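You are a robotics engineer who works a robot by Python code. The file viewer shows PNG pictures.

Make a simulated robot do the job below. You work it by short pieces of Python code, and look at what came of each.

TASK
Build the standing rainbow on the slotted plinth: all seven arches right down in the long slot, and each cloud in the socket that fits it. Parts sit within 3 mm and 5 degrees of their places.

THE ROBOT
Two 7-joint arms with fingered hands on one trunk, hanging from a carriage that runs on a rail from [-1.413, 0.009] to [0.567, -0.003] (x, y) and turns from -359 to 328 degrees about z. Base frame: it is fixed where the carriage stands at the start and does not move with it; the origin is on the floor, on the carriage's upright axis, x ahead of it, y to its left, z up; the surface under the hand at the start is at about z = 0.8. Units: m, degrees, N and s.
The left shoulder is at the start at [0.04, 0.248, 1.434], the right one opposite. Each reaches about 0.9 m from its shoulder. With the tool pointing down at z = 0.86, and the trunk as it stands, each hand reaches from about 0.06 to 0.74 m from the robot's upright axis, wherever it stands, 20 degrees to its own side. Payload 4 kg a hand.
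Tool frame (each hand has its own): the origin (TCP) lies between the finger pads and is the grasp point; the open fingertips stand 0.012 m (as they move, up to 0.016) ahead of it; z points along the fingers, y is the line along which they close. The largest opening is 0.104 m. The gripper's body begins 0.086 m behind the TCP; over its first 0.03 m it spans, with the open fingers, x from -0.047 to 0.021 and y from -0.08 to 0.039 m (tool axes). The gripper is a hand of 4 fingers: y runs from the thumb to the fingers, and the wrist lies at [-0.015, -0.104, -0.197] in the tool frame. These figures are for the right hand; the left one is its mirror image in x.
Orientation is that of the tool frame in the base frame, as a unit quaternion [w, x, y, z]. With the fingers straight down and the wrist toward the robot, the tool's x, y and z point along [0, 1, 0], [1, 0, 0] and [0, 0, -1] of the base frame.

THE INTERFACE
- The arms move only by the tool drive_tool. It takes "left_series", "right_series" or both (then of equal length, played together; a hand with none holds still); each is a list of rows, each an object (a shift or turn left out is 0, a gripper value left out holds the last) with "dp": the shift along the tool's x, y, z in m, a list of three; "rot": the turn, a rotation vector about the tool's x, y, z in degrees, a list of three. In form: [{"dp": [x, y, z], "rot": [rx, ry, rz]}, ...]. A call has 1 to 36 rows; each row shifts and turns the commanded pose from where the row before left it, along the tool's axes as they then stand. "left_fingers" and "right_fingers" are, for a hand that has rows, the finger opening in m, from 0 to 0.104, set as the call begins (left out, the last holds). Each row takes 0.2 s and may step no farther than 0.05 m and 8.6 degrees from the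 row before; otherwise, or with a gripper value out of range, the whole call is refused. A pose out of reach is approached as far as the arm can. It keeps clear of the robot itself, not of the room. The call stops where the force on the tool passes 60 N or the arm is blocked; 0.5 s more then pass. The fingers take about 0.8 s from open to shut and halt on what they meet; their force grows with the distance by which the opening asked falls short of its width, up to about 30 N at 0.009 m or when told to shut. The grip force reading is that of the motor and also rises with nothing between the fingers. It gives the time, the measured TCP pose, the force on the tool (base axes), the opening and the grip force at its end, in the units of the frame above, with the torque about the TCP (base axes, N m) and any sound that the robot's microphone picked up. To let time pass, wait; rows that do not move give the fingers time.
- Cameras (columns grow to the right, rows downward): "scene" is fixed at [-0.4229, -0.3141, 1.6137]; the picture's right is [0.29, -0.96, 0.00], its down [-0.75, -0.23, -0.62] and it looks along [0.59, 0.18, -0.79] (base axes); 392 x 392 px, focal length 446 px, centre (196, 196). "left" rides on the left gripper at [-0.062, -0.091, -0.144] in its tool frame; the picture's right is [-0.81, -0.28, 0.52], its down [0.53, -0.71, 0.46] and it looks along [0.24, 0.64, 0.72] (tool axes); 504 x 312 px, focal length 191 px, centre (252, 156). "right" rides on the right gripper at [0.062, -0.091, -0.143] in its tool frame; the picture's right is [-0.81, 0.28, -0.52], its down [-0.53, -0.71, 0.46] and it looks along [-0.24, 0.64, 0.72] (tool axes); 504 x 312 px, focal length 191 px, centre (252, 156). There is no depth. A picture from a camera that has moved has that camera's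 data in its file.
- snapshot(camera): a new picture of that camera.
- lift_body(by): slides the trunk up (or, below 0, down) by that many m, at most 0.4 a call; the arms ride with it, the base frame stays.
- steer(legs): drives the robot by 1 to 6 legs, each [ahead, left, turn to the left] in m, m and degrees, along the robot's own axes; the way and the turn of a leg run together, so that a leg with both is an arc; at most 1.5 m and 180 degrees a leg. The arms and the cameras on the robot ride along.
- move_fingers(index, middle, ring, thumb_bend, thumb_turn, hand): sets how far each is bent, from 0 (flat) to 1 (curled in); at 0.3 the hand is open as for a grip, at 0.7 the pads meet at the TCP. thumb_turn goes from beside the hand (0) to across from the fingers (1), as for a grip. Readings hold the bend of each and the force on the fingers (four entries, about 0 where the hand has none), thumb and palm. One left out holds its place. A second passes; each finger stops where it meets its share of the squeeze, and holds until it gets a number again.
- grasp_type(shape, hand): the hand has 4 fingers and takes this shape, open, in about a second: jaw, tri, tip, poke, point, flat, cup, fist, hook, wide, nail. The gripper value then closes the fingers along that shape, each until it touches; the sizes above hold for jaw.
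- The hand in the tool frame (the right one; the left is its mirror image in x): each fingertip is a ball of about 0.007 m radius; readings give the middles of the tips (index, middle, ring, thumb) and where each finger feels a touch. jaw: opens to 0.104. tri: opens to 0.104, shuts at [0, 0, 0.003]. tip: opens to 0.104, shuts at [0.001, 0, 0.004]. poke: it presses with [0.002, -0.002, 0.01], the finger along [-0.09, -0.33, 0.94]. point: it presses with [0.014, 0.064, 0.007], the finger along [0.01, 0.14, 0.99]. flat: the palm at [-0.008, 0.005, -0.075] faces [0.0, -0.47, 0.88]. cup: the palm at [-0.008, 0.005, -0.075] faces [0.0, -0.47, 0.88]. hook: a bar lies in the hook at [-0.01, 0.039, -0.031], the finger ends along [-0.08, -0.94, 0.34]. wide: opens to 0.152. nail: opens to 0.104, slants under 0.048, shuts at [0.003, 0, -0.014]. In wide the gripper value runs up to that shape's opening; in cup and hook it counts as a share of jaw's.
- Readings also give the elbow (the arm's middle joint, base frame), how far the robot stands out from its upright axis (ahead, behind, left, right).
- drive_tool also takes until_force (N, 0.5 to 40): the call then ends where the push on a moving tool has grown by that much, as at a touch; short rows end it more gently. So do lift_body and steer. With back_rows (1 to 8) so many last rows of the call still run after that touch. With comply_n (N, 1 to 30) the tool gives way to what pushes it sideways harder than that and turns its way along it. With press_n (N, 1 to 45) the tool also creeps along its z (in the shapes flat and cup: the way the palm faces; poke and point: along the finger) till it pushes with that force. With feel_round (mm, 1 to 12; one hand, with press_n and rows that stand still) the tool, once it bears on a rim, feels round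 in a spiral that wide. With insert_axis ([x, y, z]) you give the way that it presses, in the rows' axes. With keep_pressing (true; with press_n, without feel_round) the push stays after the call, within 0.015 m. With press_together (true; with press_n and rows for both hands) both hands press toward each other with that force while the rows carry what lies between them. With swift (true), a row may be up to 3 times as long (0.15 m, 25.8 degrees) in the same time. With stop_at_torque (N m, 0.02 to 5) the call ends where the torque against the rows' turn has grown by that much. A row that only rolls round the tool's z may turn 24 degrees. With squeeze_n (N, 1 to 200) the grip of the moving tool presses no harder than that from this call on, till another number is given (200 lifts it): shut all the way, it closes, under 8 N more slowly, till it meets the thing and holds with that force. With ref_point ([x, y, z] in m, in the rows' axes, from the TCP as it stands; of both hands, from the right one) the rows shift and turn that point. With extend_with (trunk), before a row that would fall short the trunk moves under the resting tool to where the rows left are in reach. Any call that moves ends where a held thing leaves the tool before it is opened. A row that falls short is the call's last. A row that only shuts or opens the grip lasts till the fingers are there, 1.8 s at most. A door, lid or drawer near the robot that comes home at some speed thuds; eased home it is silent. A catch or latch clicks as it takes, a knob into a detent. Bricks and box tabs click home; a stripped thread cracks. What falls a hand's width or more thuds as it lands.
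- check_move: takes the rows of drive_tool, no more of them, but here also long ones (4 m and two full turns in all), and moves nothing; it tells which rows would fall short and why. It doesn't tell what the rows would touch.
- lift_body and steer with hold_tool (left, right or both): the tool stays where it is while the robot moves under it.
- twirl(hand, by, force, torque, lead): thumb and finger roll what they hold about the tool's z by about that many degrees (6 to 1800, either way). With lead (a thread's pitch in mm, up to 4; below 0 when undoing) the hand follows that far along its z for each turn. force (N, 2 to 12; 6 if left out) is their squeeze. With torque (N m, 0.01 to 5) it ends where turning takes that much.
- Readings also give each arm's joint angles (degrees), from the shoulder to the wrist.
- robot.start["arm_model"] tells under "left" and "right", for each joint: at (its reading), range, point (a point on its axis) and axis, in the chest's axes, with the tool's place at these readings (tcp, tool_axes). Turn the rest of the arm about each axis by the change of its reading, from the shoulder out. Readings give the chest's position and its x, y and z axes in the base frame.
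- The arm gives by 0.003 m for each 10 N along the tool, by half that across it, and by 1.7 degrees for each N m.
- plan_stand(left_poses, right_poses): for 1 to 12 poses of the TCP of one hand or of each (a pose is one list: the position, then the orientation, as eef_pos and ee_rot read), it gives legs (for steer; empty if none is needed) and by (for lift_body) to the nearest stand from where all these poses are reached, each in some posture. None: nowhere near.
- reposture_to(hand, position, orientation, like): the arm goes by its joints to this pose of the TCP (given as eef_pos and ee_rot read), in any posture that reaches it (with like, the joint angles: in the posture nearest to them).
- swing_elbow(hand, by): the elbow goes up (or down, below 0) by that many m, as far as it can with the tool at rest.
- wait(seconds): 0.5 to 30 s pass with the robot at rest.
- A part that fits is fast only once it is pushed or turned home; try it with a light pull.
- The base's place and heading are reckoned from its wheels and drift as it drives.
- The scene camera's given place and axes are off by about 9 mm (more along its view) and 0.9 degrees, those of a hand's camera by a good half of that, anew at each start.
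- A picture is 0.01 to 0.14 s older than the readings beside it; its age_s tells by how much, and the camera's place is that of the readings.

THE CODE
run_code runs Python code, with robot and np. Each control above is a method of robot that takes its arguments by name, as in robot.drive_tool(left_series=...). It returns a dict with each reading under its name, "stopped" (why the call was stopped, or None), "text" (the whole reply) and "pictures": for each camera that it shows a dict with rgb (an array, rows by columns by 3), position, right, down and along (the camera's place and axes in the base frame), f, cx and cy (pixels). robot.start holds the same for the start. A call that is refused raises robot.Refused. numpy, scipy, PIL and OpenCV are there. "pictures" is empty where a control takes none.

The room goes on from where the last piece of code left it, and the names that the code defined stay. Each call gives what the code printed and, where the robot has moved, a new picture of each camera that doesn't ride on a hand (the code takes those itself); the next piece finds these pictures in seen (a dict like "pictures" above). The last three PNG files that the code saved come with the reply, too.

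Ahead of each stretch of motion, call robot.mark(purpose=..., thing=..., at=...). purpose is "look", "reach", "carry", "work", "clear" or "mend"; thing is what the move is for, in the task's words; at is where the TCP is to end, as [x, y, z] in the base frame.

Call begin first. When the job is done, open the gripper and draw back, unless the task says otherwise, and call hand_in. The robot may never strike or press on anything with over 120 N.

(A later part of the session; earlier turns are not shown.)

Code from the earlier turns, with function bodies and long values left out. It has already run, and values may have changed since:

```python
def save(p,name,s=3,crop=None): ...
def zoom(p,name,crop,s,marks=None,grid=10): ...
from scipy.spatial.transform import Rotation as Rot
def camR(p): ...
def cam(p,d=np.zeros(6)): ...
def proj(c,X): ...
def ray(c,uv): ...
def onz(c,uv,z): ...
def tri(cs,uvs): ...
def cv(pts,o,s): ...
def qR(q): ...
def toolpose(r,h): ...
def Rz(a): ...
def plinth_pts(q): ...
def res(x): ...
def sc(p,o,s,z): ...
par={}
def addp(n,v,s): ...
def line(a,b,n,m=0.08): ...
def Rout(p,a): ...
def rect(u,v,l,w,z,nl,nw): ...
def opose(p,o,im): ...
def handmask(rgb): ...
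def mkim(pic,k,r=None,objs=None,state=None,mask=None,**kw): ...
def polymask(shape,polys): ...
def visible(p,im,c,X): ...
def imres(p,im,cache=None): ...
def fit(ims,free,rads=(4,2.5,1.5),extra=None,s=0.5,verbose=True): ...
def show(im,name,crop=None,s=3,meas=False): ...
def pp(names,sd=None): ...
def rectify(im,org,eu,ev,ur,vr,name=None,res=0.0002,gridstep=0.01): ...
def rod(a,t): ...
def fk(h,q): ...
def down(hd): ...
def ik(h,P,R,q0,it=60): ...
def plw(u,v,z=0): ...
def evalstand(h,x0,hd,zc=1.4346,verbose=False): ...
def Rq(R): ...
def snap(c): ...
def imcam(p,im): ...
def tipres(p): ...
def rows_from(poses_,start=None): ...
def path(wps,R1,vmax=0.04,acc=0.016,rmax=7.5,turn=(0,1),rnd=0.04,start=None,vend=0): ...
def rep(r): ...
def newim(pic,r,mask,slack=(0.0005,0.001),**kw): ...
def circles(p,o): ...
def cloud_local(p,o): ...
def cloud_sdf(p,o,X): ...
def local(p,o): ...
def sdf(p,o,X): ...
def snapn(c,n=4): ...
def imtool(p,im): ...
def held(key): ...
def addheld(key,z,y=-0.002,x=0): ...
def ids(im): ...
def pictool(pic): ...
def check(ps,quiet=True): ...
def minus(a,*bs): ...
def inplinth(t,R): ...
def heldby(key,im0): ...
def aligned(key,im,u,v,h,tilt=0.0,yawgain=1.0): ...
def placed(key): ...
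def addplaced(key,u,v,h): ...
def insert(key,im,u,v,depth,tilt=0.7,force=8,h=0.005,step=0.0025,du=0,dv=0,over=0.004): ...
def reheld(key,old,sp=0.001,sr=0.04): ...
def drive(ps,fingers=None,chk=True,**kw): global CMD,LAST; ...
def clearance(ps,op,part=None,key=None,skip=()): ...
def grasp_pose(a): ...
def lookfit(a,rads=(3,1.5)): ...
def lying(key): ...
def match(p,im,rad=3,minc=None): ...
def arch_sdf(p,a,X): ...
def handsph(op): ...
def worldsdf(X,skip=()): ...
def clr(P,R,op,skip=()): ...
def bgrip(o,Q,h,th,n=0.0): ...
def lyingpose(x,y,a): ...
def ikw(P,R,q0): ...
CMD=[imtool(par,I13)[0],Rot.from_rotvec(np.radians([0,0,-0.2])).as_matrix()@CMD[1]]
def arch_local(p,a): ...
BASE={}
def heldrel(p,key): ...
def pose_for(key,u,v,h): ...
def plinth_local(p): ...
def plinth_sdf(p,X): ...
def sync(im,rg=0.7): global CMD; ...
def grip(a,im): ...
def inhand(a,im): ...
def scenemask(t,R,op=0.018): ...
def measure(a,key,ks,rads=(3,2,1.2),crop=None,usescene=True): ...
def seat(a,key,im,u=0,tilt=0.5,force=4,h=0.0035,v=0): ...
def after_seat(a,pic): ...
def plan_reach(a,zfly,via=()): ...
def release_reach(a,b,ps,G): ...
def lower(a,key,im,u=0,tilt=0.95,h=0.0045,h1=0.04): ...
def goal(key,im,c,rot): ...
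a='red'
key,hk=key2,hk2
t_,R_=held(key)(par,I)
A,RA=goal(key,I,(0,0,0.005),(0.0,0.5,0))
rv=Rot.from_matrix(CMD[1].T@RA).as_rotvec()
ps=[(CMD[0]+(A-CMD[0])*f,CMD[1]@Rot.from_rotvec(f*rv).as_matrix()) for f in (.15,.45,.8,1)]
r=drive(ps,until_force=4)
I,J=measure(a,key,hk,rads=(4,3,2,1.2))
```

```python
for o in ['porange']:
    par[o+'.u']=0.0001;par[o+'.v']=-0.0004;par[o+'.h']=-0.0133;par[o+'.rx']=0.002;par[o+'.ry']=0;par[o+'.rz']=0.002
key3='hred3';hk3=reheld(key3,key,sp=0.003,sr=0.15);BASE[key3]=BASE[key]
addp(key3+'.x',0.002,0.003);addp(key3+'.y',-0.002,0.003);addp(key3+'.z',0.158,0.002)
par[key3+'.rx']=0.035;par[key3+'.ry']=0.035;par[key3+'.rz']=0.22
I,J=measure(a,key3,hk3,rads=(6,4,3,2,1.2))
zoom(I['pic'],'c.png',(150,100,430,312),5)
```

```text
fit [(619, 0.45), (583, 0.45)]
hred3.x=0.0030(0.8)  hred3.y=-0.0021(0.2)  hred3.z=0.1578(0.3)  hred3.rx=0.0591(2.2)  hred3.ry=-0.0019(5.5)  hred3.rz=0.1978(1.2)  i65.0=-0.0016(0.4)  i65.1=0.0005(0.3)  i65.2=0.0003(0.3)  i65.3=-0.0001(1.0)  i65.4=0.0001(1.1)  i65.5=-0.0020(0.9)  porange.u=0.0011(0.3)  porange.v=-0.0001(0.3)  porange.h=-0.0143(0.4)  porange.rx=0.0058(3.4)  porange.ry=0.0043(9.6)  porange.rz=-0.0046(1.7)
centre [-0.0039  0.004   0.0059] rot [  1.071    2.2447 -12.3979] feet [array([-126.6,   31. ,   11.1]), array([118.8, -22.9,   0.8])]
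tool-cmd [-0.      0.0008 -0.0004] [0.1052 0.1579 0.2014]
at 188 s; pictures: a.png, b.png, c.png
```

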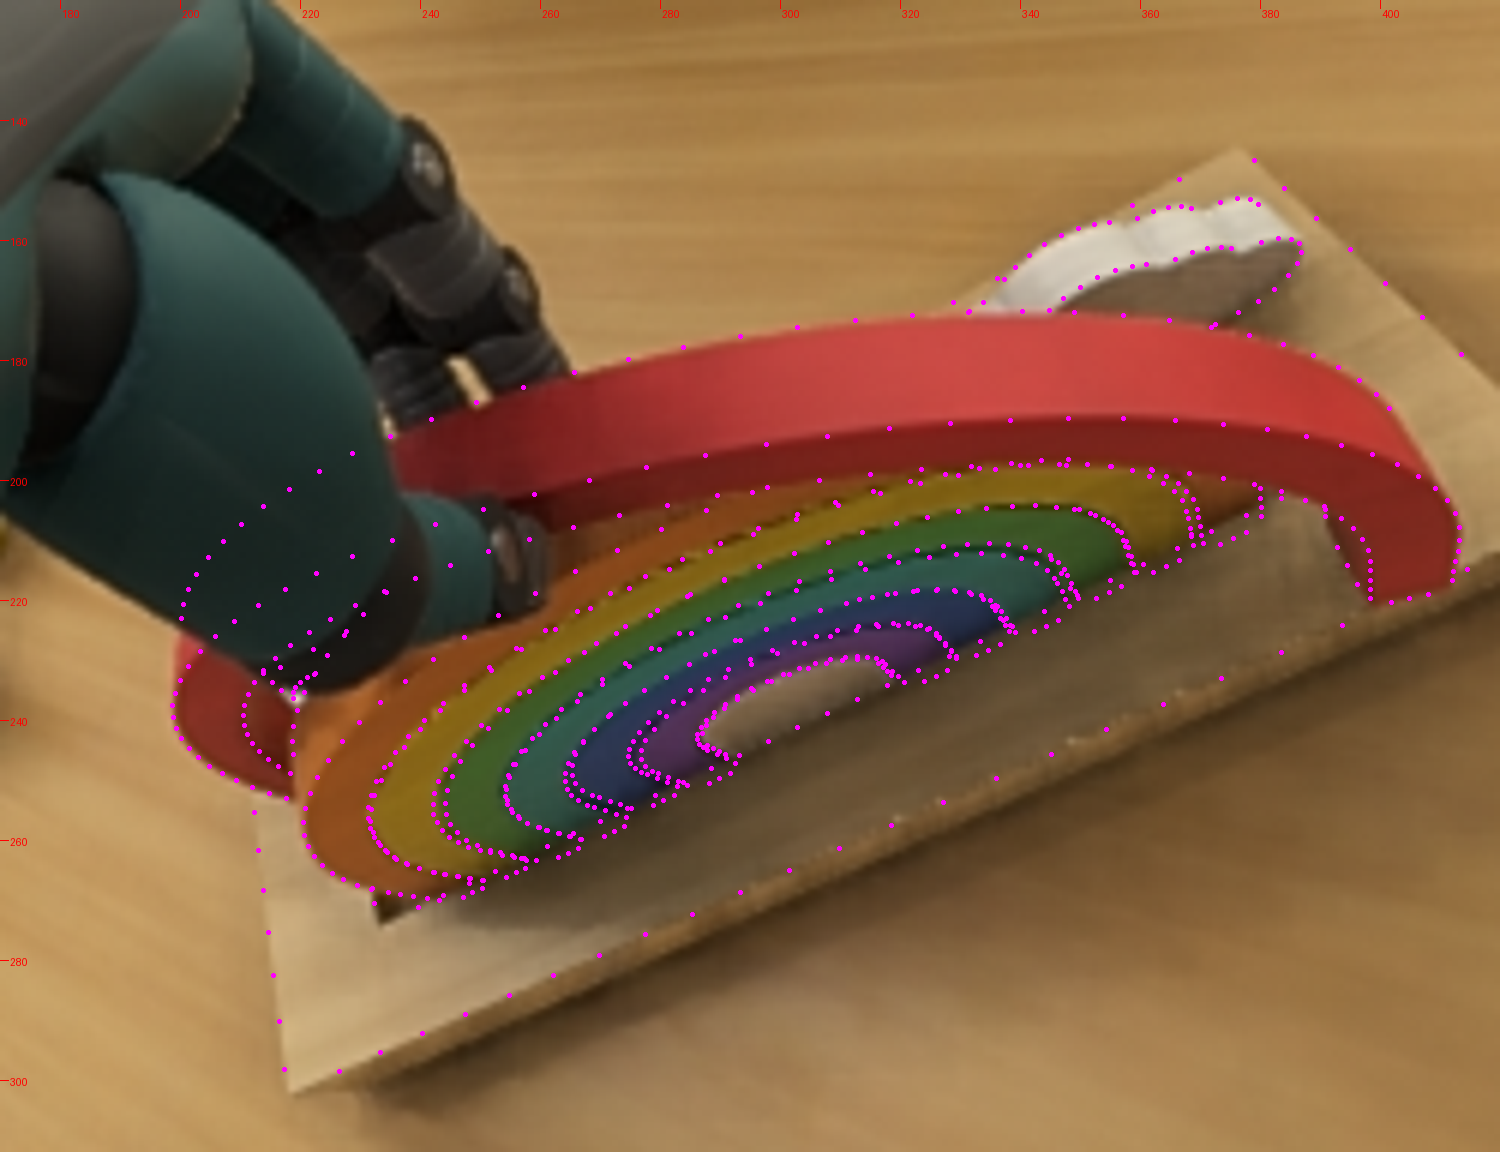

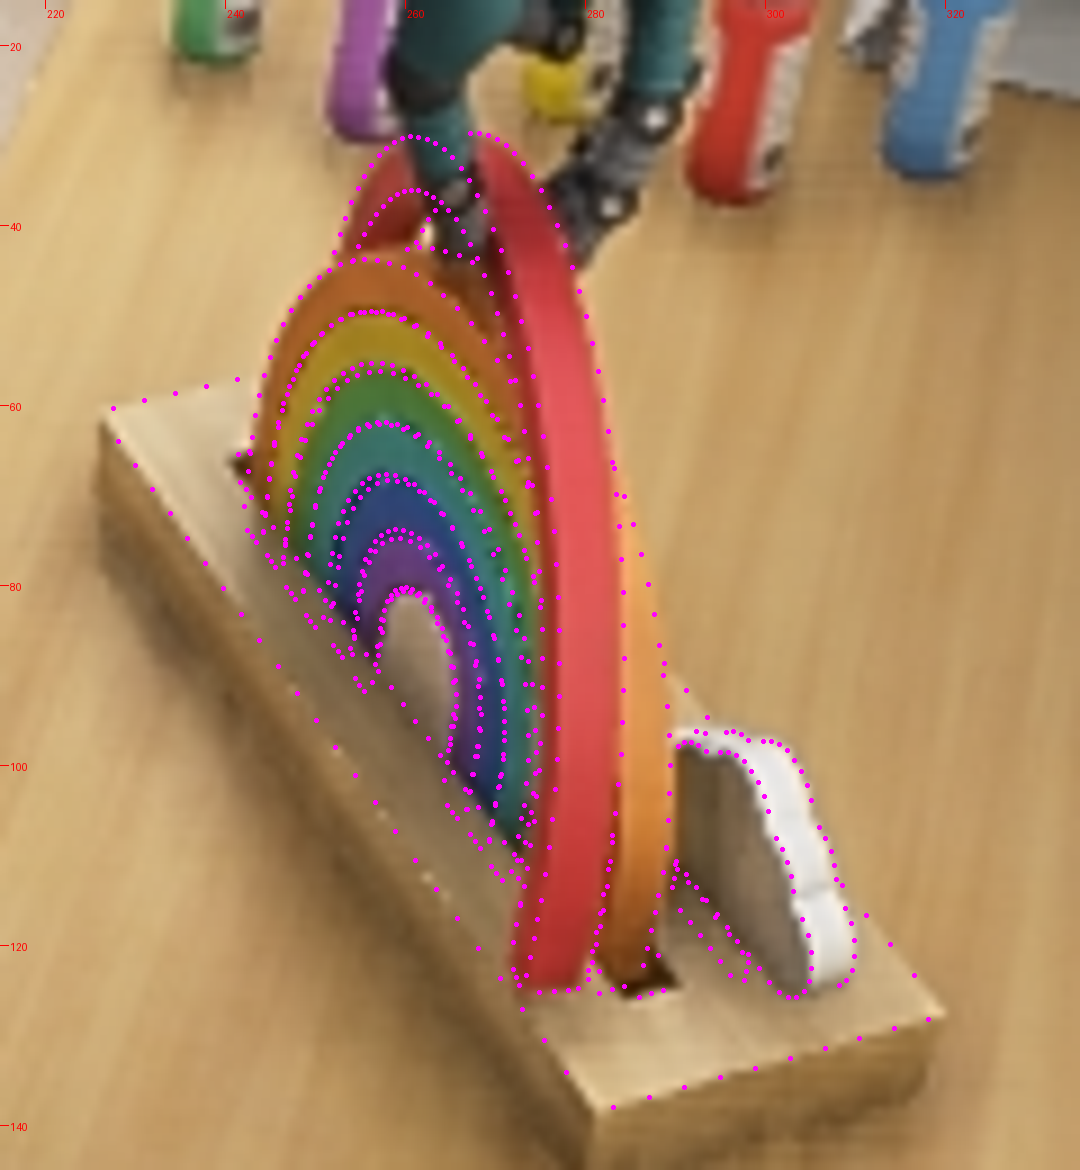

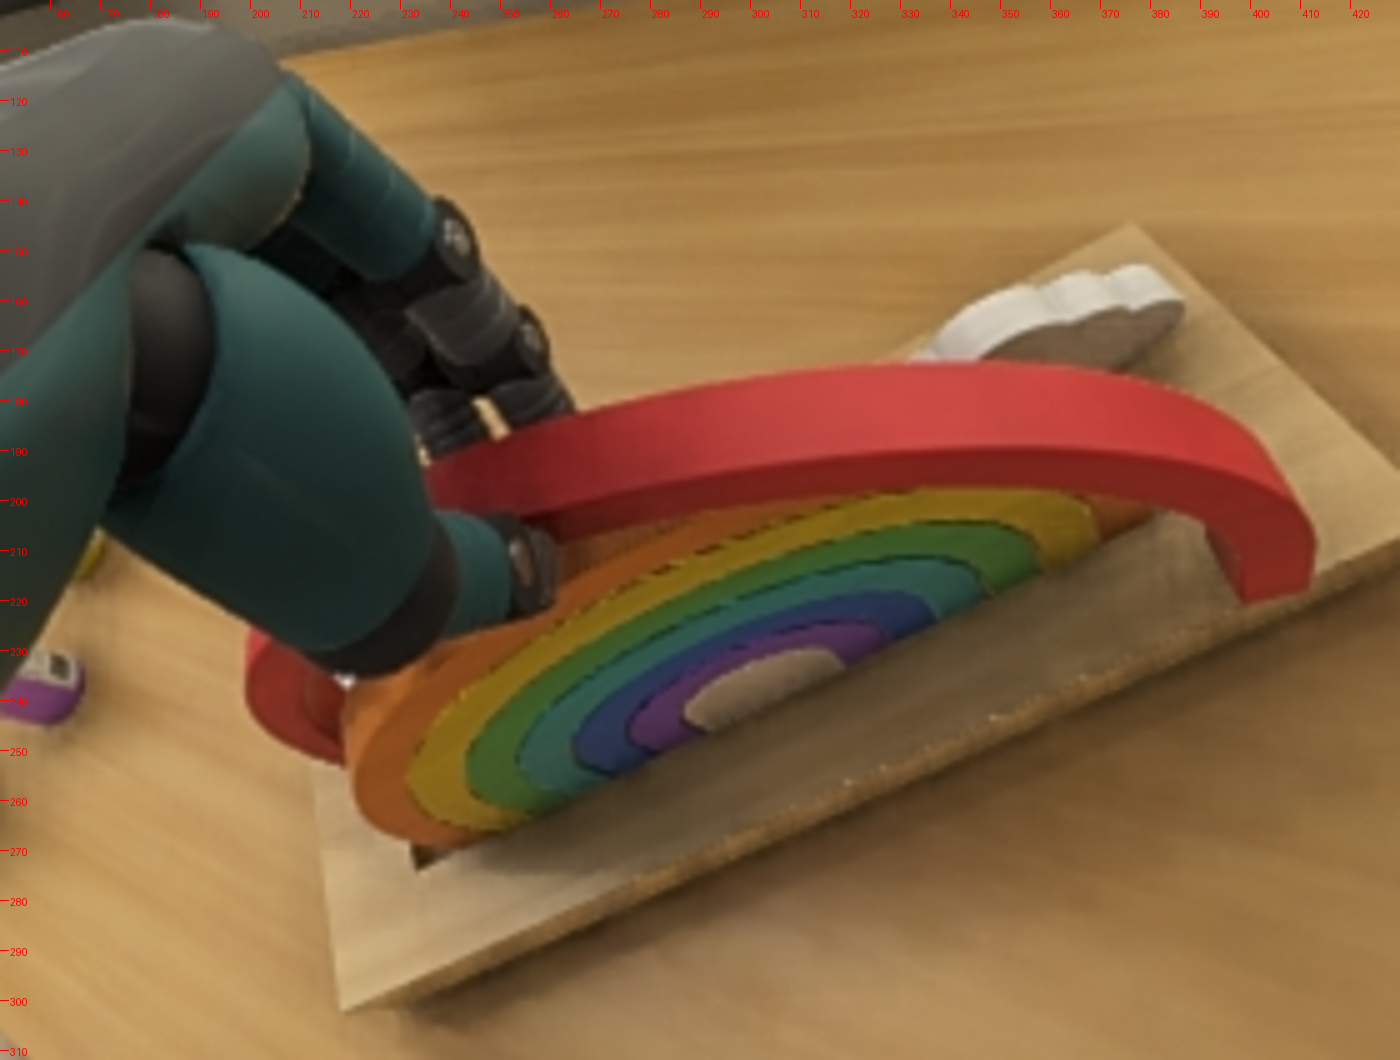

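```python
key,hk=key3,hk3
A,RA=goal(key,I,(0.0,0.002,0.010),(0.5,0.3,-9.5))
rv=Rot.from_matrix(CMD[1].T@RA).as_rotvec()
print(A-CMD[0],np.degrees(rv))
ps=[(CMD[0]+(A-CMD[0])*f,CMD[1]@Rot.from_rotvec(f*rv).as_matrix()) for f in (.25,.6,.9,1)]
robot.mark(purpose='mend',thing='red arch',at=A.tolist())
r=drive(ps,until_force=4,squeeze_n=12)
print(r['left_fingertips'],r.get('left_touch'))
zoom(snapn('left'),'a.png',(150,100,430,312),5);zoom(snapn('scene'),'b.png',(215,15,335,145),9)
```

```text
[-0.0008 -0.0007  0.0041] [-0.7938  2.0173 -2.7925]
t 188.8 stop None pos [ 0.5556 -0.241   1.0009] err mm [-1.5 -0.4 -1.4] rot err [ 0.18  0.21 -0.31] F [0.3, 0.1, -1.2] M [-0.01, 0.0, 0.02] w 0.0089 g 11.8 [8.1, 3.8, 0.0, 0.0, 12.0, 0.1]
["left joints allow a turn about the tool's z of: [170.0, -190.0]"]
[[-0.01, 0.0098, 0.005], [0.0089, 0.0113, 0.0037], [0.0248, -0.0037, -0.066], [0.0, -0.0174, 0.0046]] [[-0.0086, 0.0063, 0.0036], [0.0094, 0.0058, 0.0045], None, [0.0002, -0.0118, 0.004]]
at 189 s; pictures: scene, a.png, b.png
```

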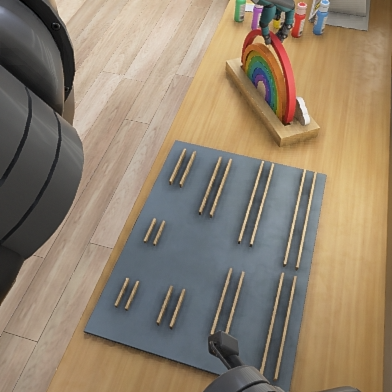

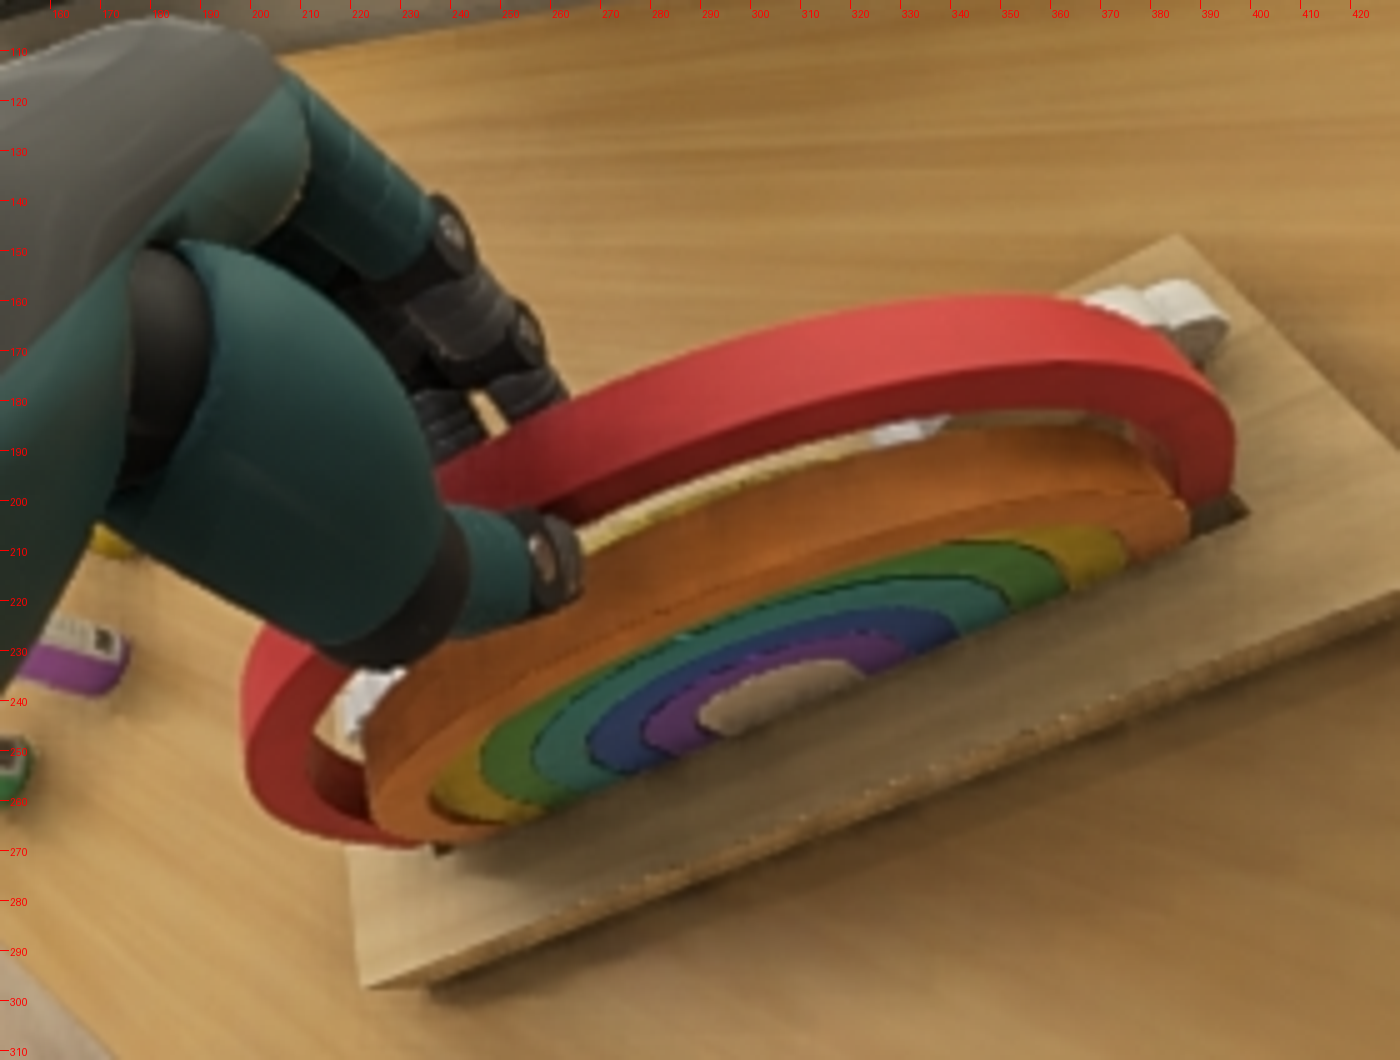

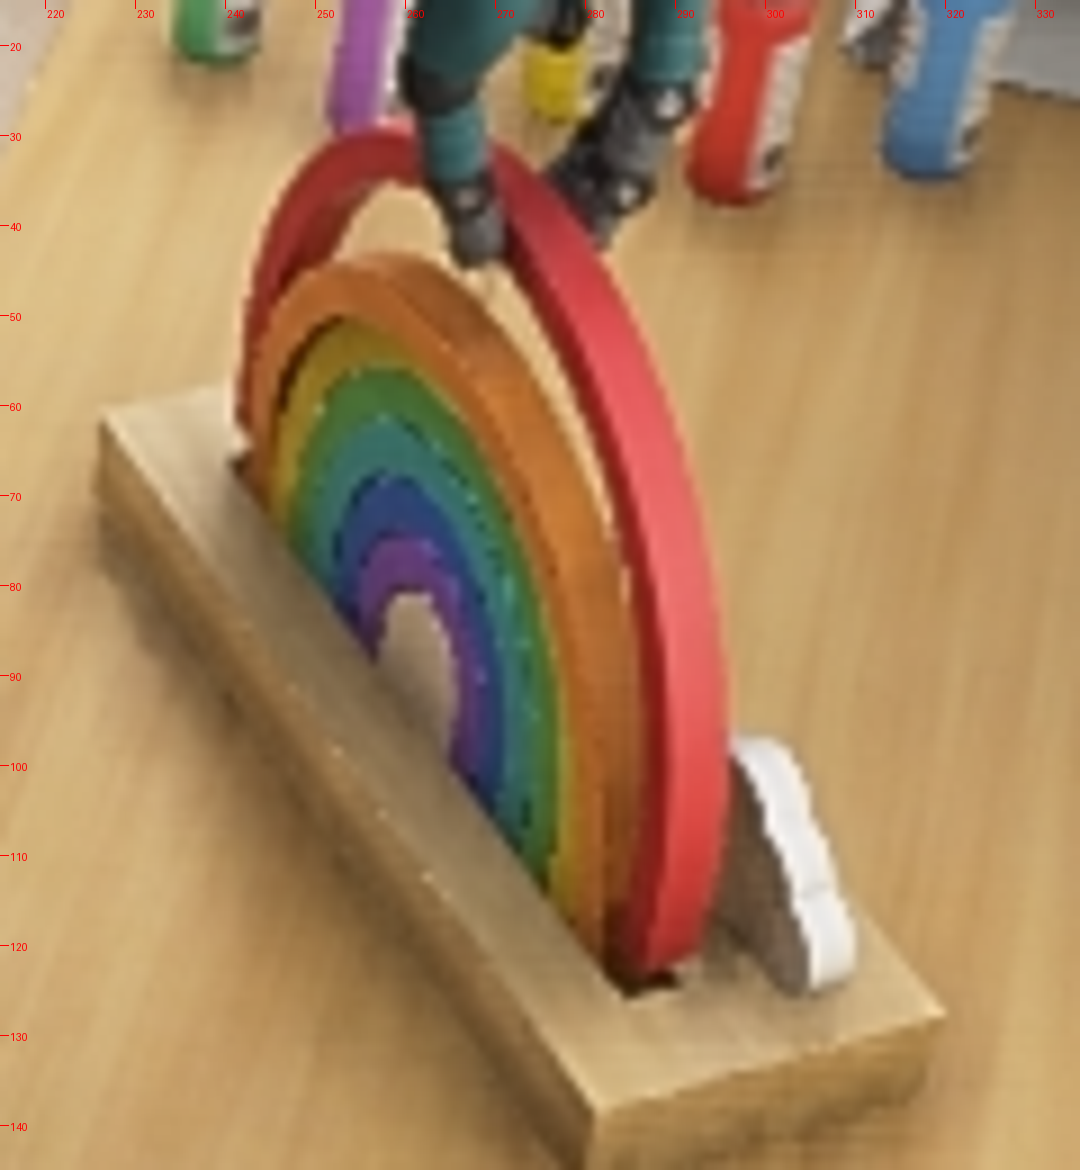

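```python
key4='hred4';hk4=reheld(key4,key,sp=0.003,sr=0.1);BASE[key4]=BASE[key]
addp(key4+'.x',0.001,0.002);addp(key4+'.y',-0.002,0.003);addp(key4+'.z',0.158,0.002)
par[key4+'.rx']=0.03;par[key4+'.ry']=0.01;par[key4+'.rz']=0.02
addp('porange.rx',-0.08,0.08);addp('porange.v',-0.0005,0.001);addp('porange.h',-0.0127,0.002)
I,J=measure(a,key4,hk4,rads=(5,4,3,2,1.2))
zoom(I['pic'],'c.png',(150,100,430,312),5)
```

```text
fit [(625, 0.42), (625, 0.41)]
hred4.x=0.0007(0.9)  hred4.y=-0.0018(0.2)  hred4.z=0.1580(0.2)  hred4.rx=0.0301(1.6)  hred4.ry=0.0302(6.7)  hred4.rz=0.0138(0.8)  i66.0=-0.0018(0.5)  i66.1=0.0003(0.3)  i66.2=0.0009(0.3)  i66.3=-0.0008(1.1)  i66.4=0.0005(1.4)  i66.5=-0.0008(1.0)  porange.u=0.0002(0.3)  porange.v=-0.0007(0.2)  porange.h=-0.0118(0.3)  porange.rx=-0.0794(2.4)  porange.ry=0.0010(9.6)  porange.rz=0.0019(1.3)
centre [ 0.001  -0.003   0.0097] rot [-1.0785 -1.2508  0.859 ] feet [array([-124.6,   -4.9,    7. ]), array([126.6,  -1.1,  12.4])]
tool-cmd [ 0.0001 -0.0001 -0.0005] [ 0.0746  0.256  -0.018 ]
at 189 s; pictures: a.png, b.png, c.png
```

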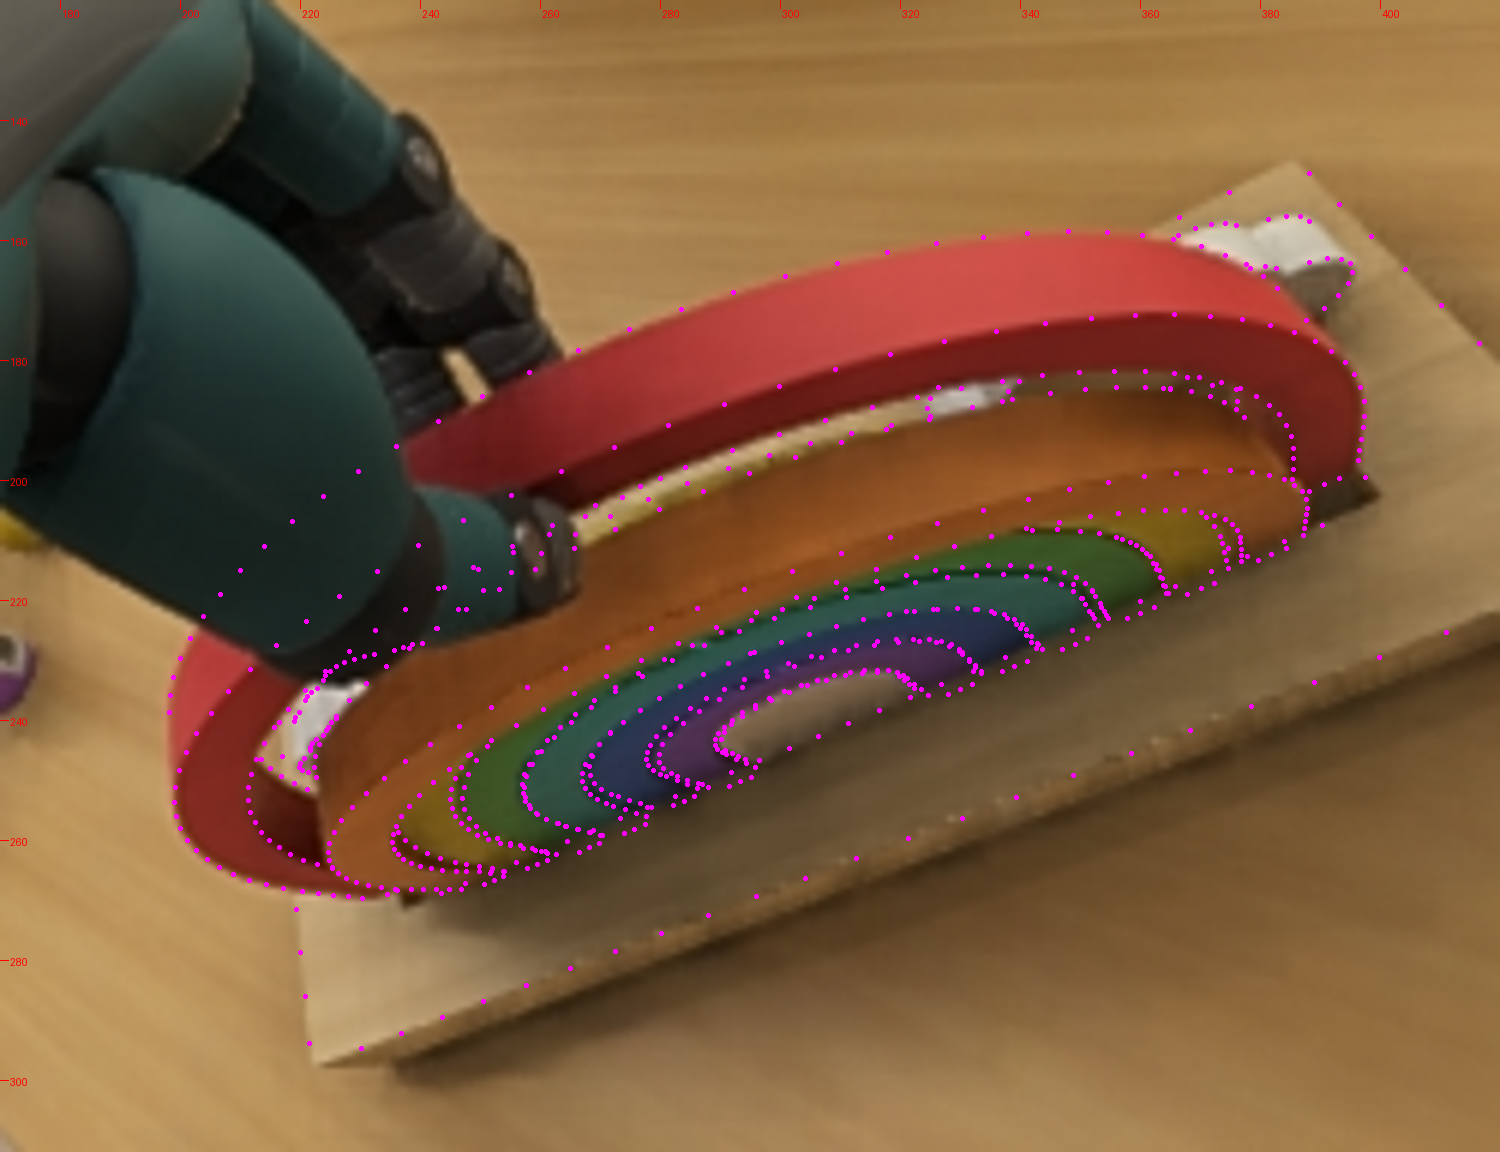

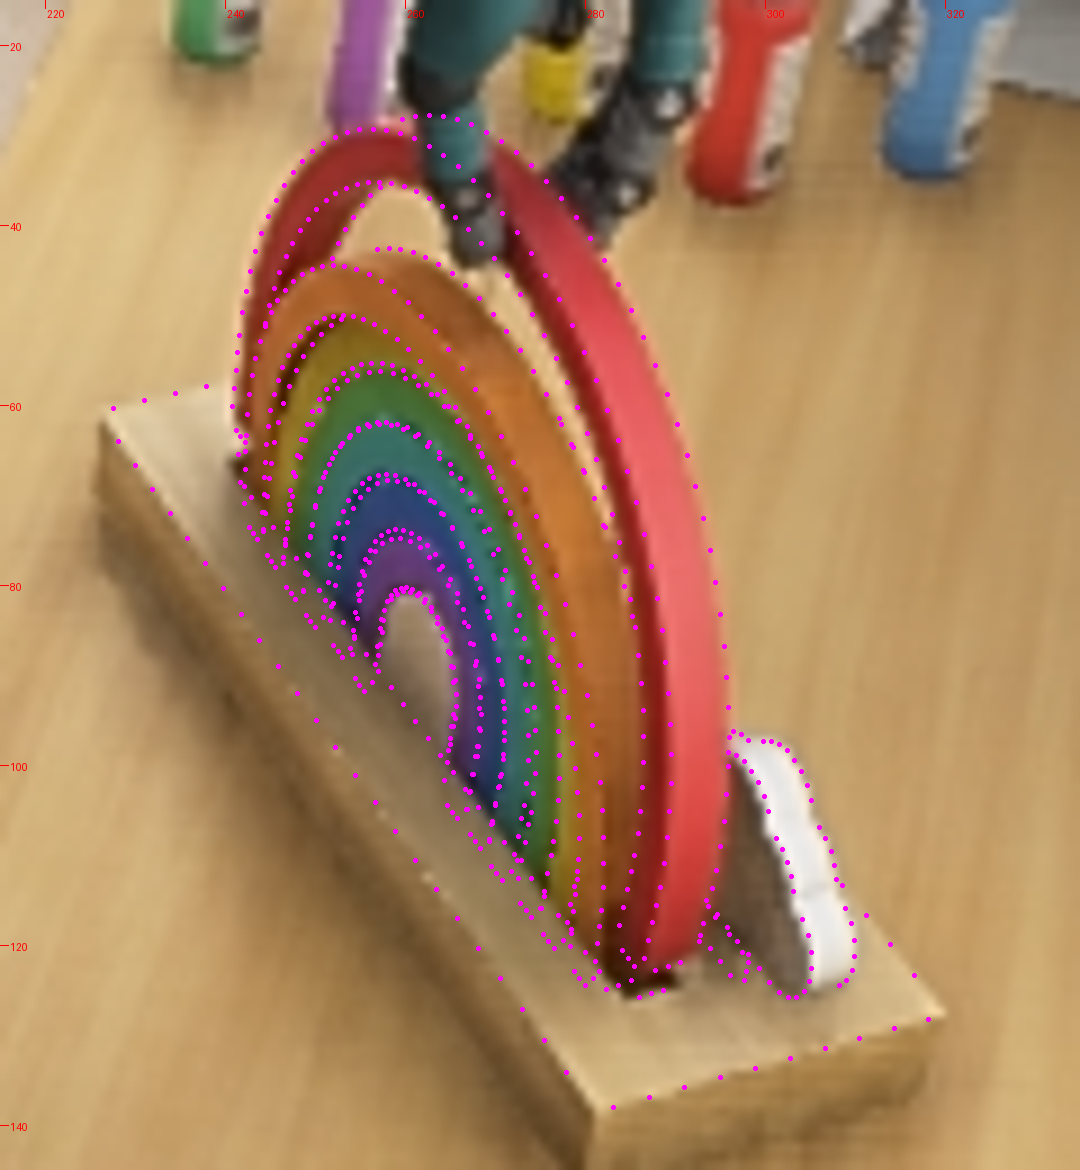

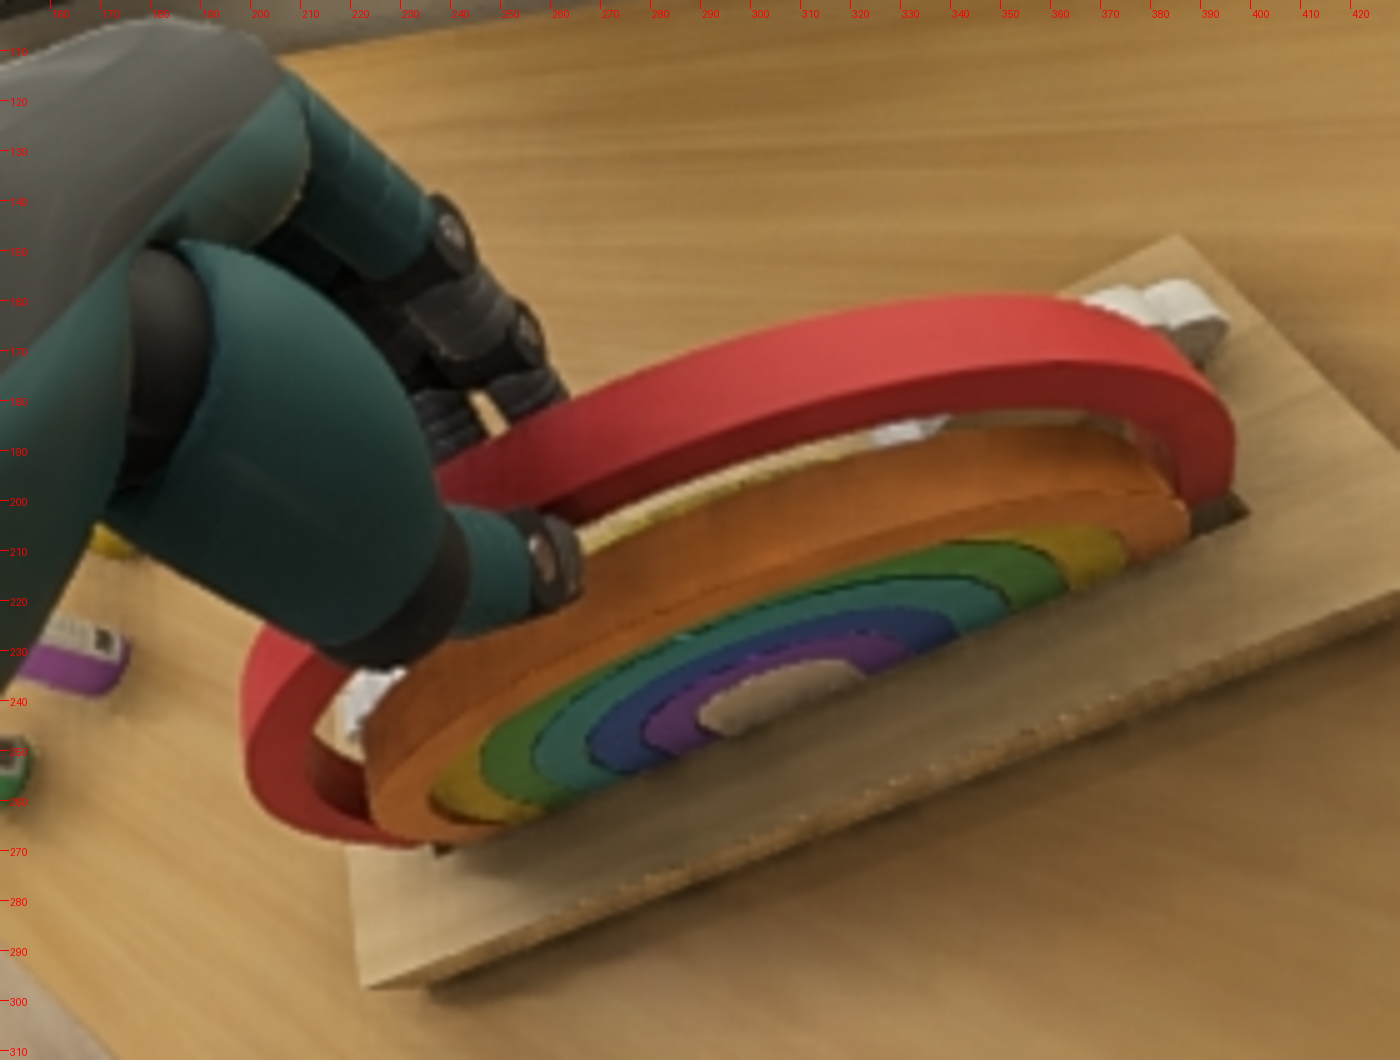

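```python
r=robot.wait(seconds=1.0);LAST=r
print(r['left_finger forces'],r['left_fingertips'],r['left_force'],r.get('sound'))
zoom(snapn('left'),'a.png',(150,100,430,312),5);zoom(snapn('scene'),'b.png',(215,15,335,145),9)
```

```text
[8.2, 3.9, 0.0, 0.0, 12.2, 0.1] [[-0.0103, 0.0101, 0.0048], [0.01, 0.0117, 0.0038], [0.0248, -0.0037, -0.066], [0.0, -0.0174, 0.0046]] [0.1, 0.5, -0.8] None
at 190 s; pictures: scene, a.png, b.png
```

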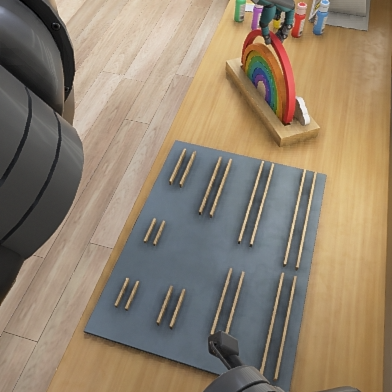

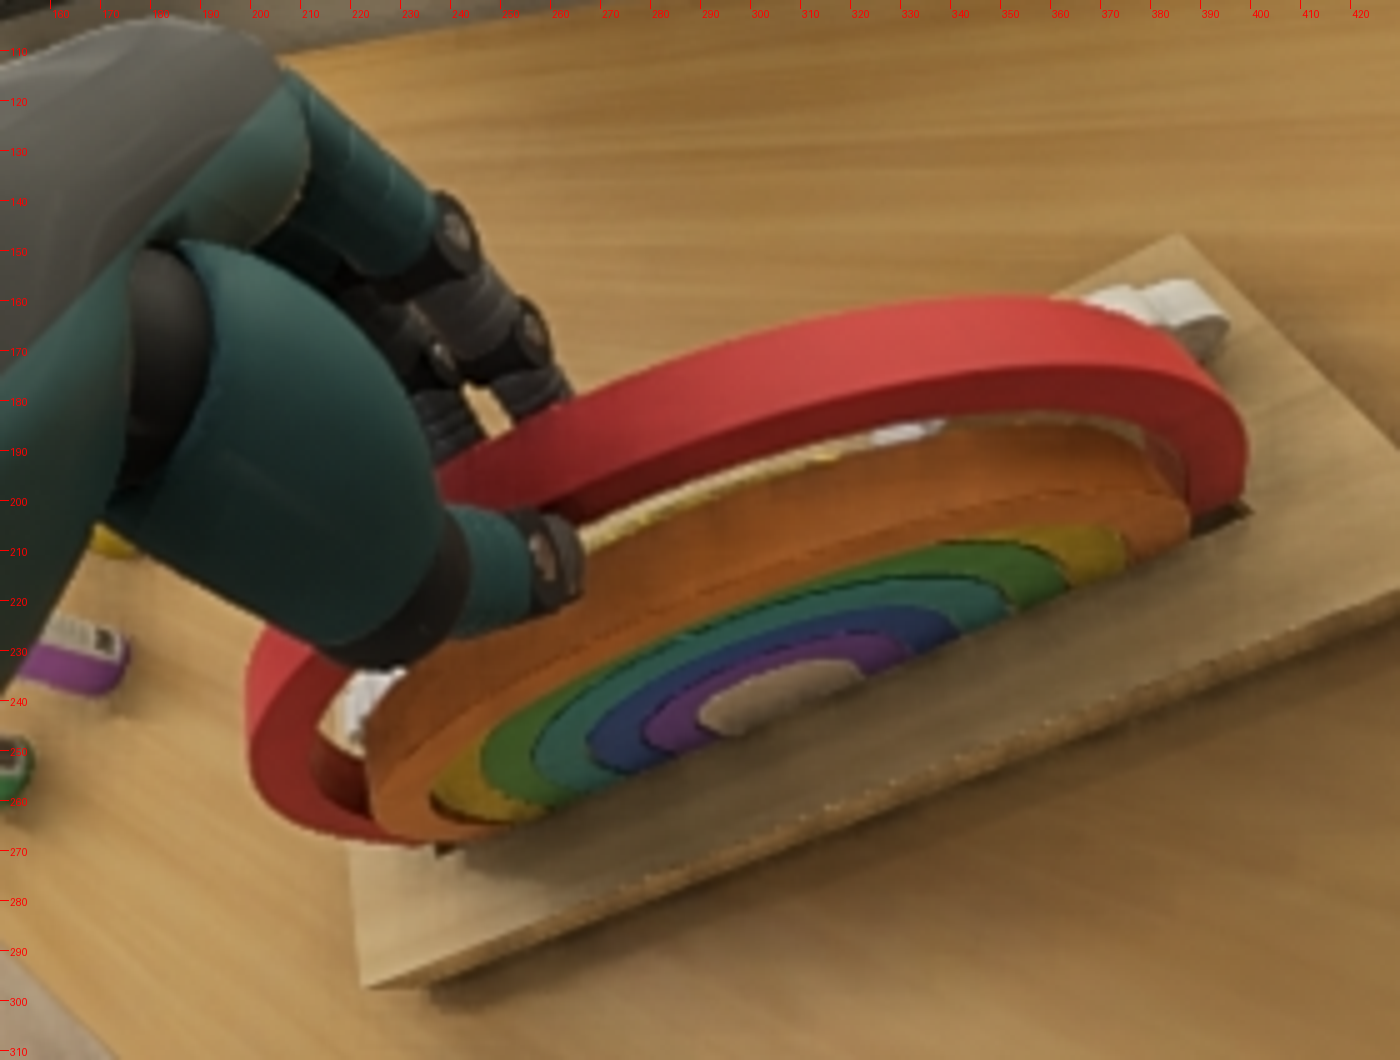

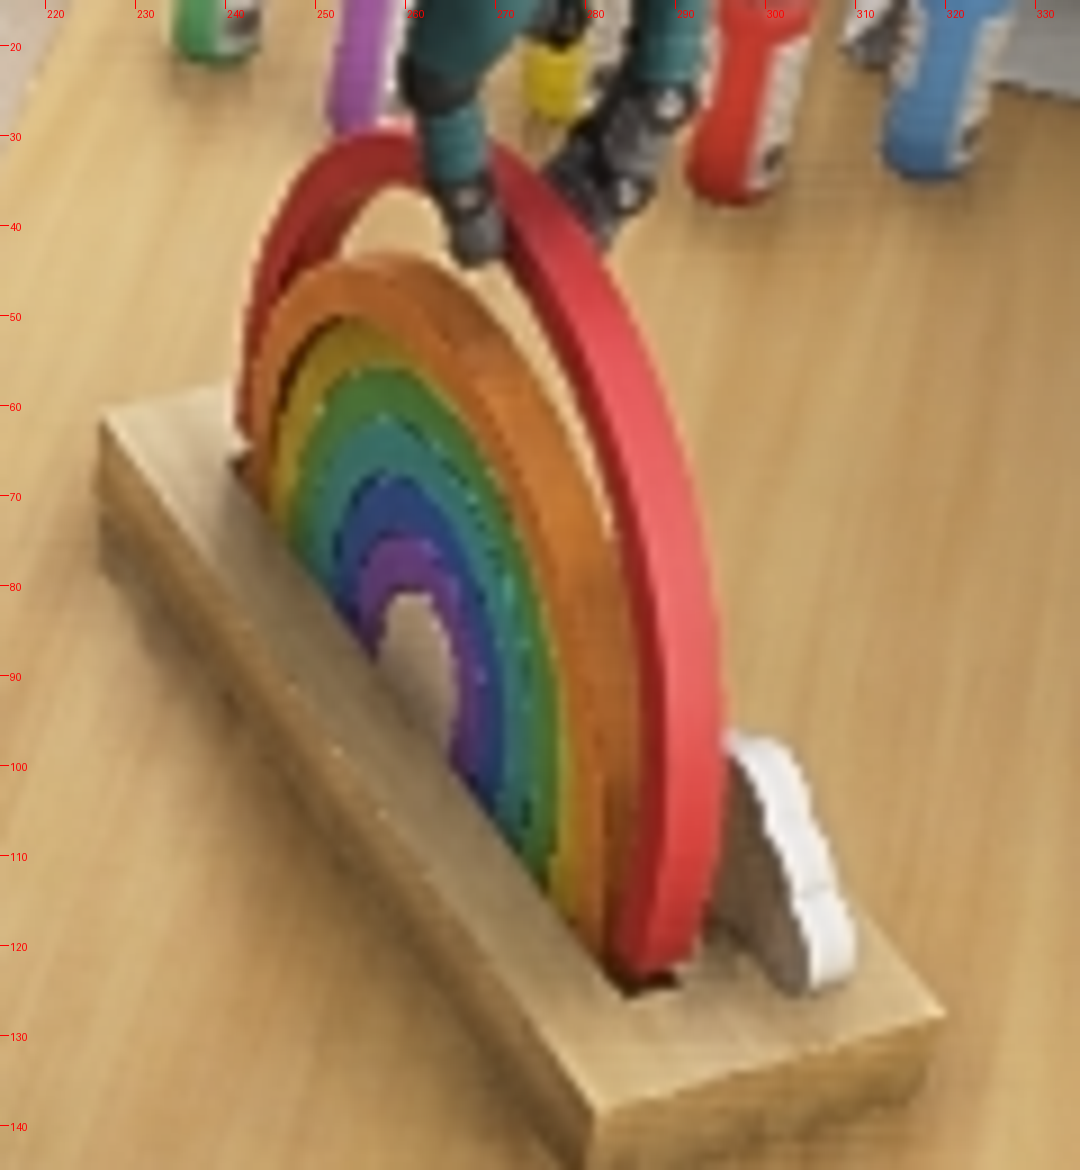

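```python
I,J=measure(a,key4,hk4,rads=(3,2,1.2))
key,hk=key4,hk4
```

```text
fit [(632, 0.43), (620, 0.41)]
hred4.x=0.0009(0.8)  hred4.y=-0.0016(0.2)  hred4.z=0.1582(0.2)  hred4.rx=0.0382(1.6)  hred4.ry=0.0196(6.3)  hred4.rz=0.0224(0.8)  i67.0=-0.0015(0.5)  i67.1=-0.0002(0.3)  i67.2=0.0008(0.3)  i67.3=-0.0020(1.1)  i67.4=0.0002(1.4)  i67.5=-0.0004(1.0)  porange.u=0.0001(0.3)  porange.v=-0.0005(0.2)  porange.h=-0.0118(0.3)  porange.rx=-0.0761(2.4)  porange.ry=0.0010(9.5)  porange.rz=0.0017(1.2)
centre [-0.0002 -0.0019  0.0095] rot [-0.5547 -0.7388  0.3642] feet [array([-125.9,   -2.7,    7.9]), array([125.5,  -1.1,  11.1])]
tool-cmd [ 0.0001 -0.0003 -0.0004] [ 0.1867  0.2265 -0.0032]
at 190 s; pictures: a.png, b.png
```

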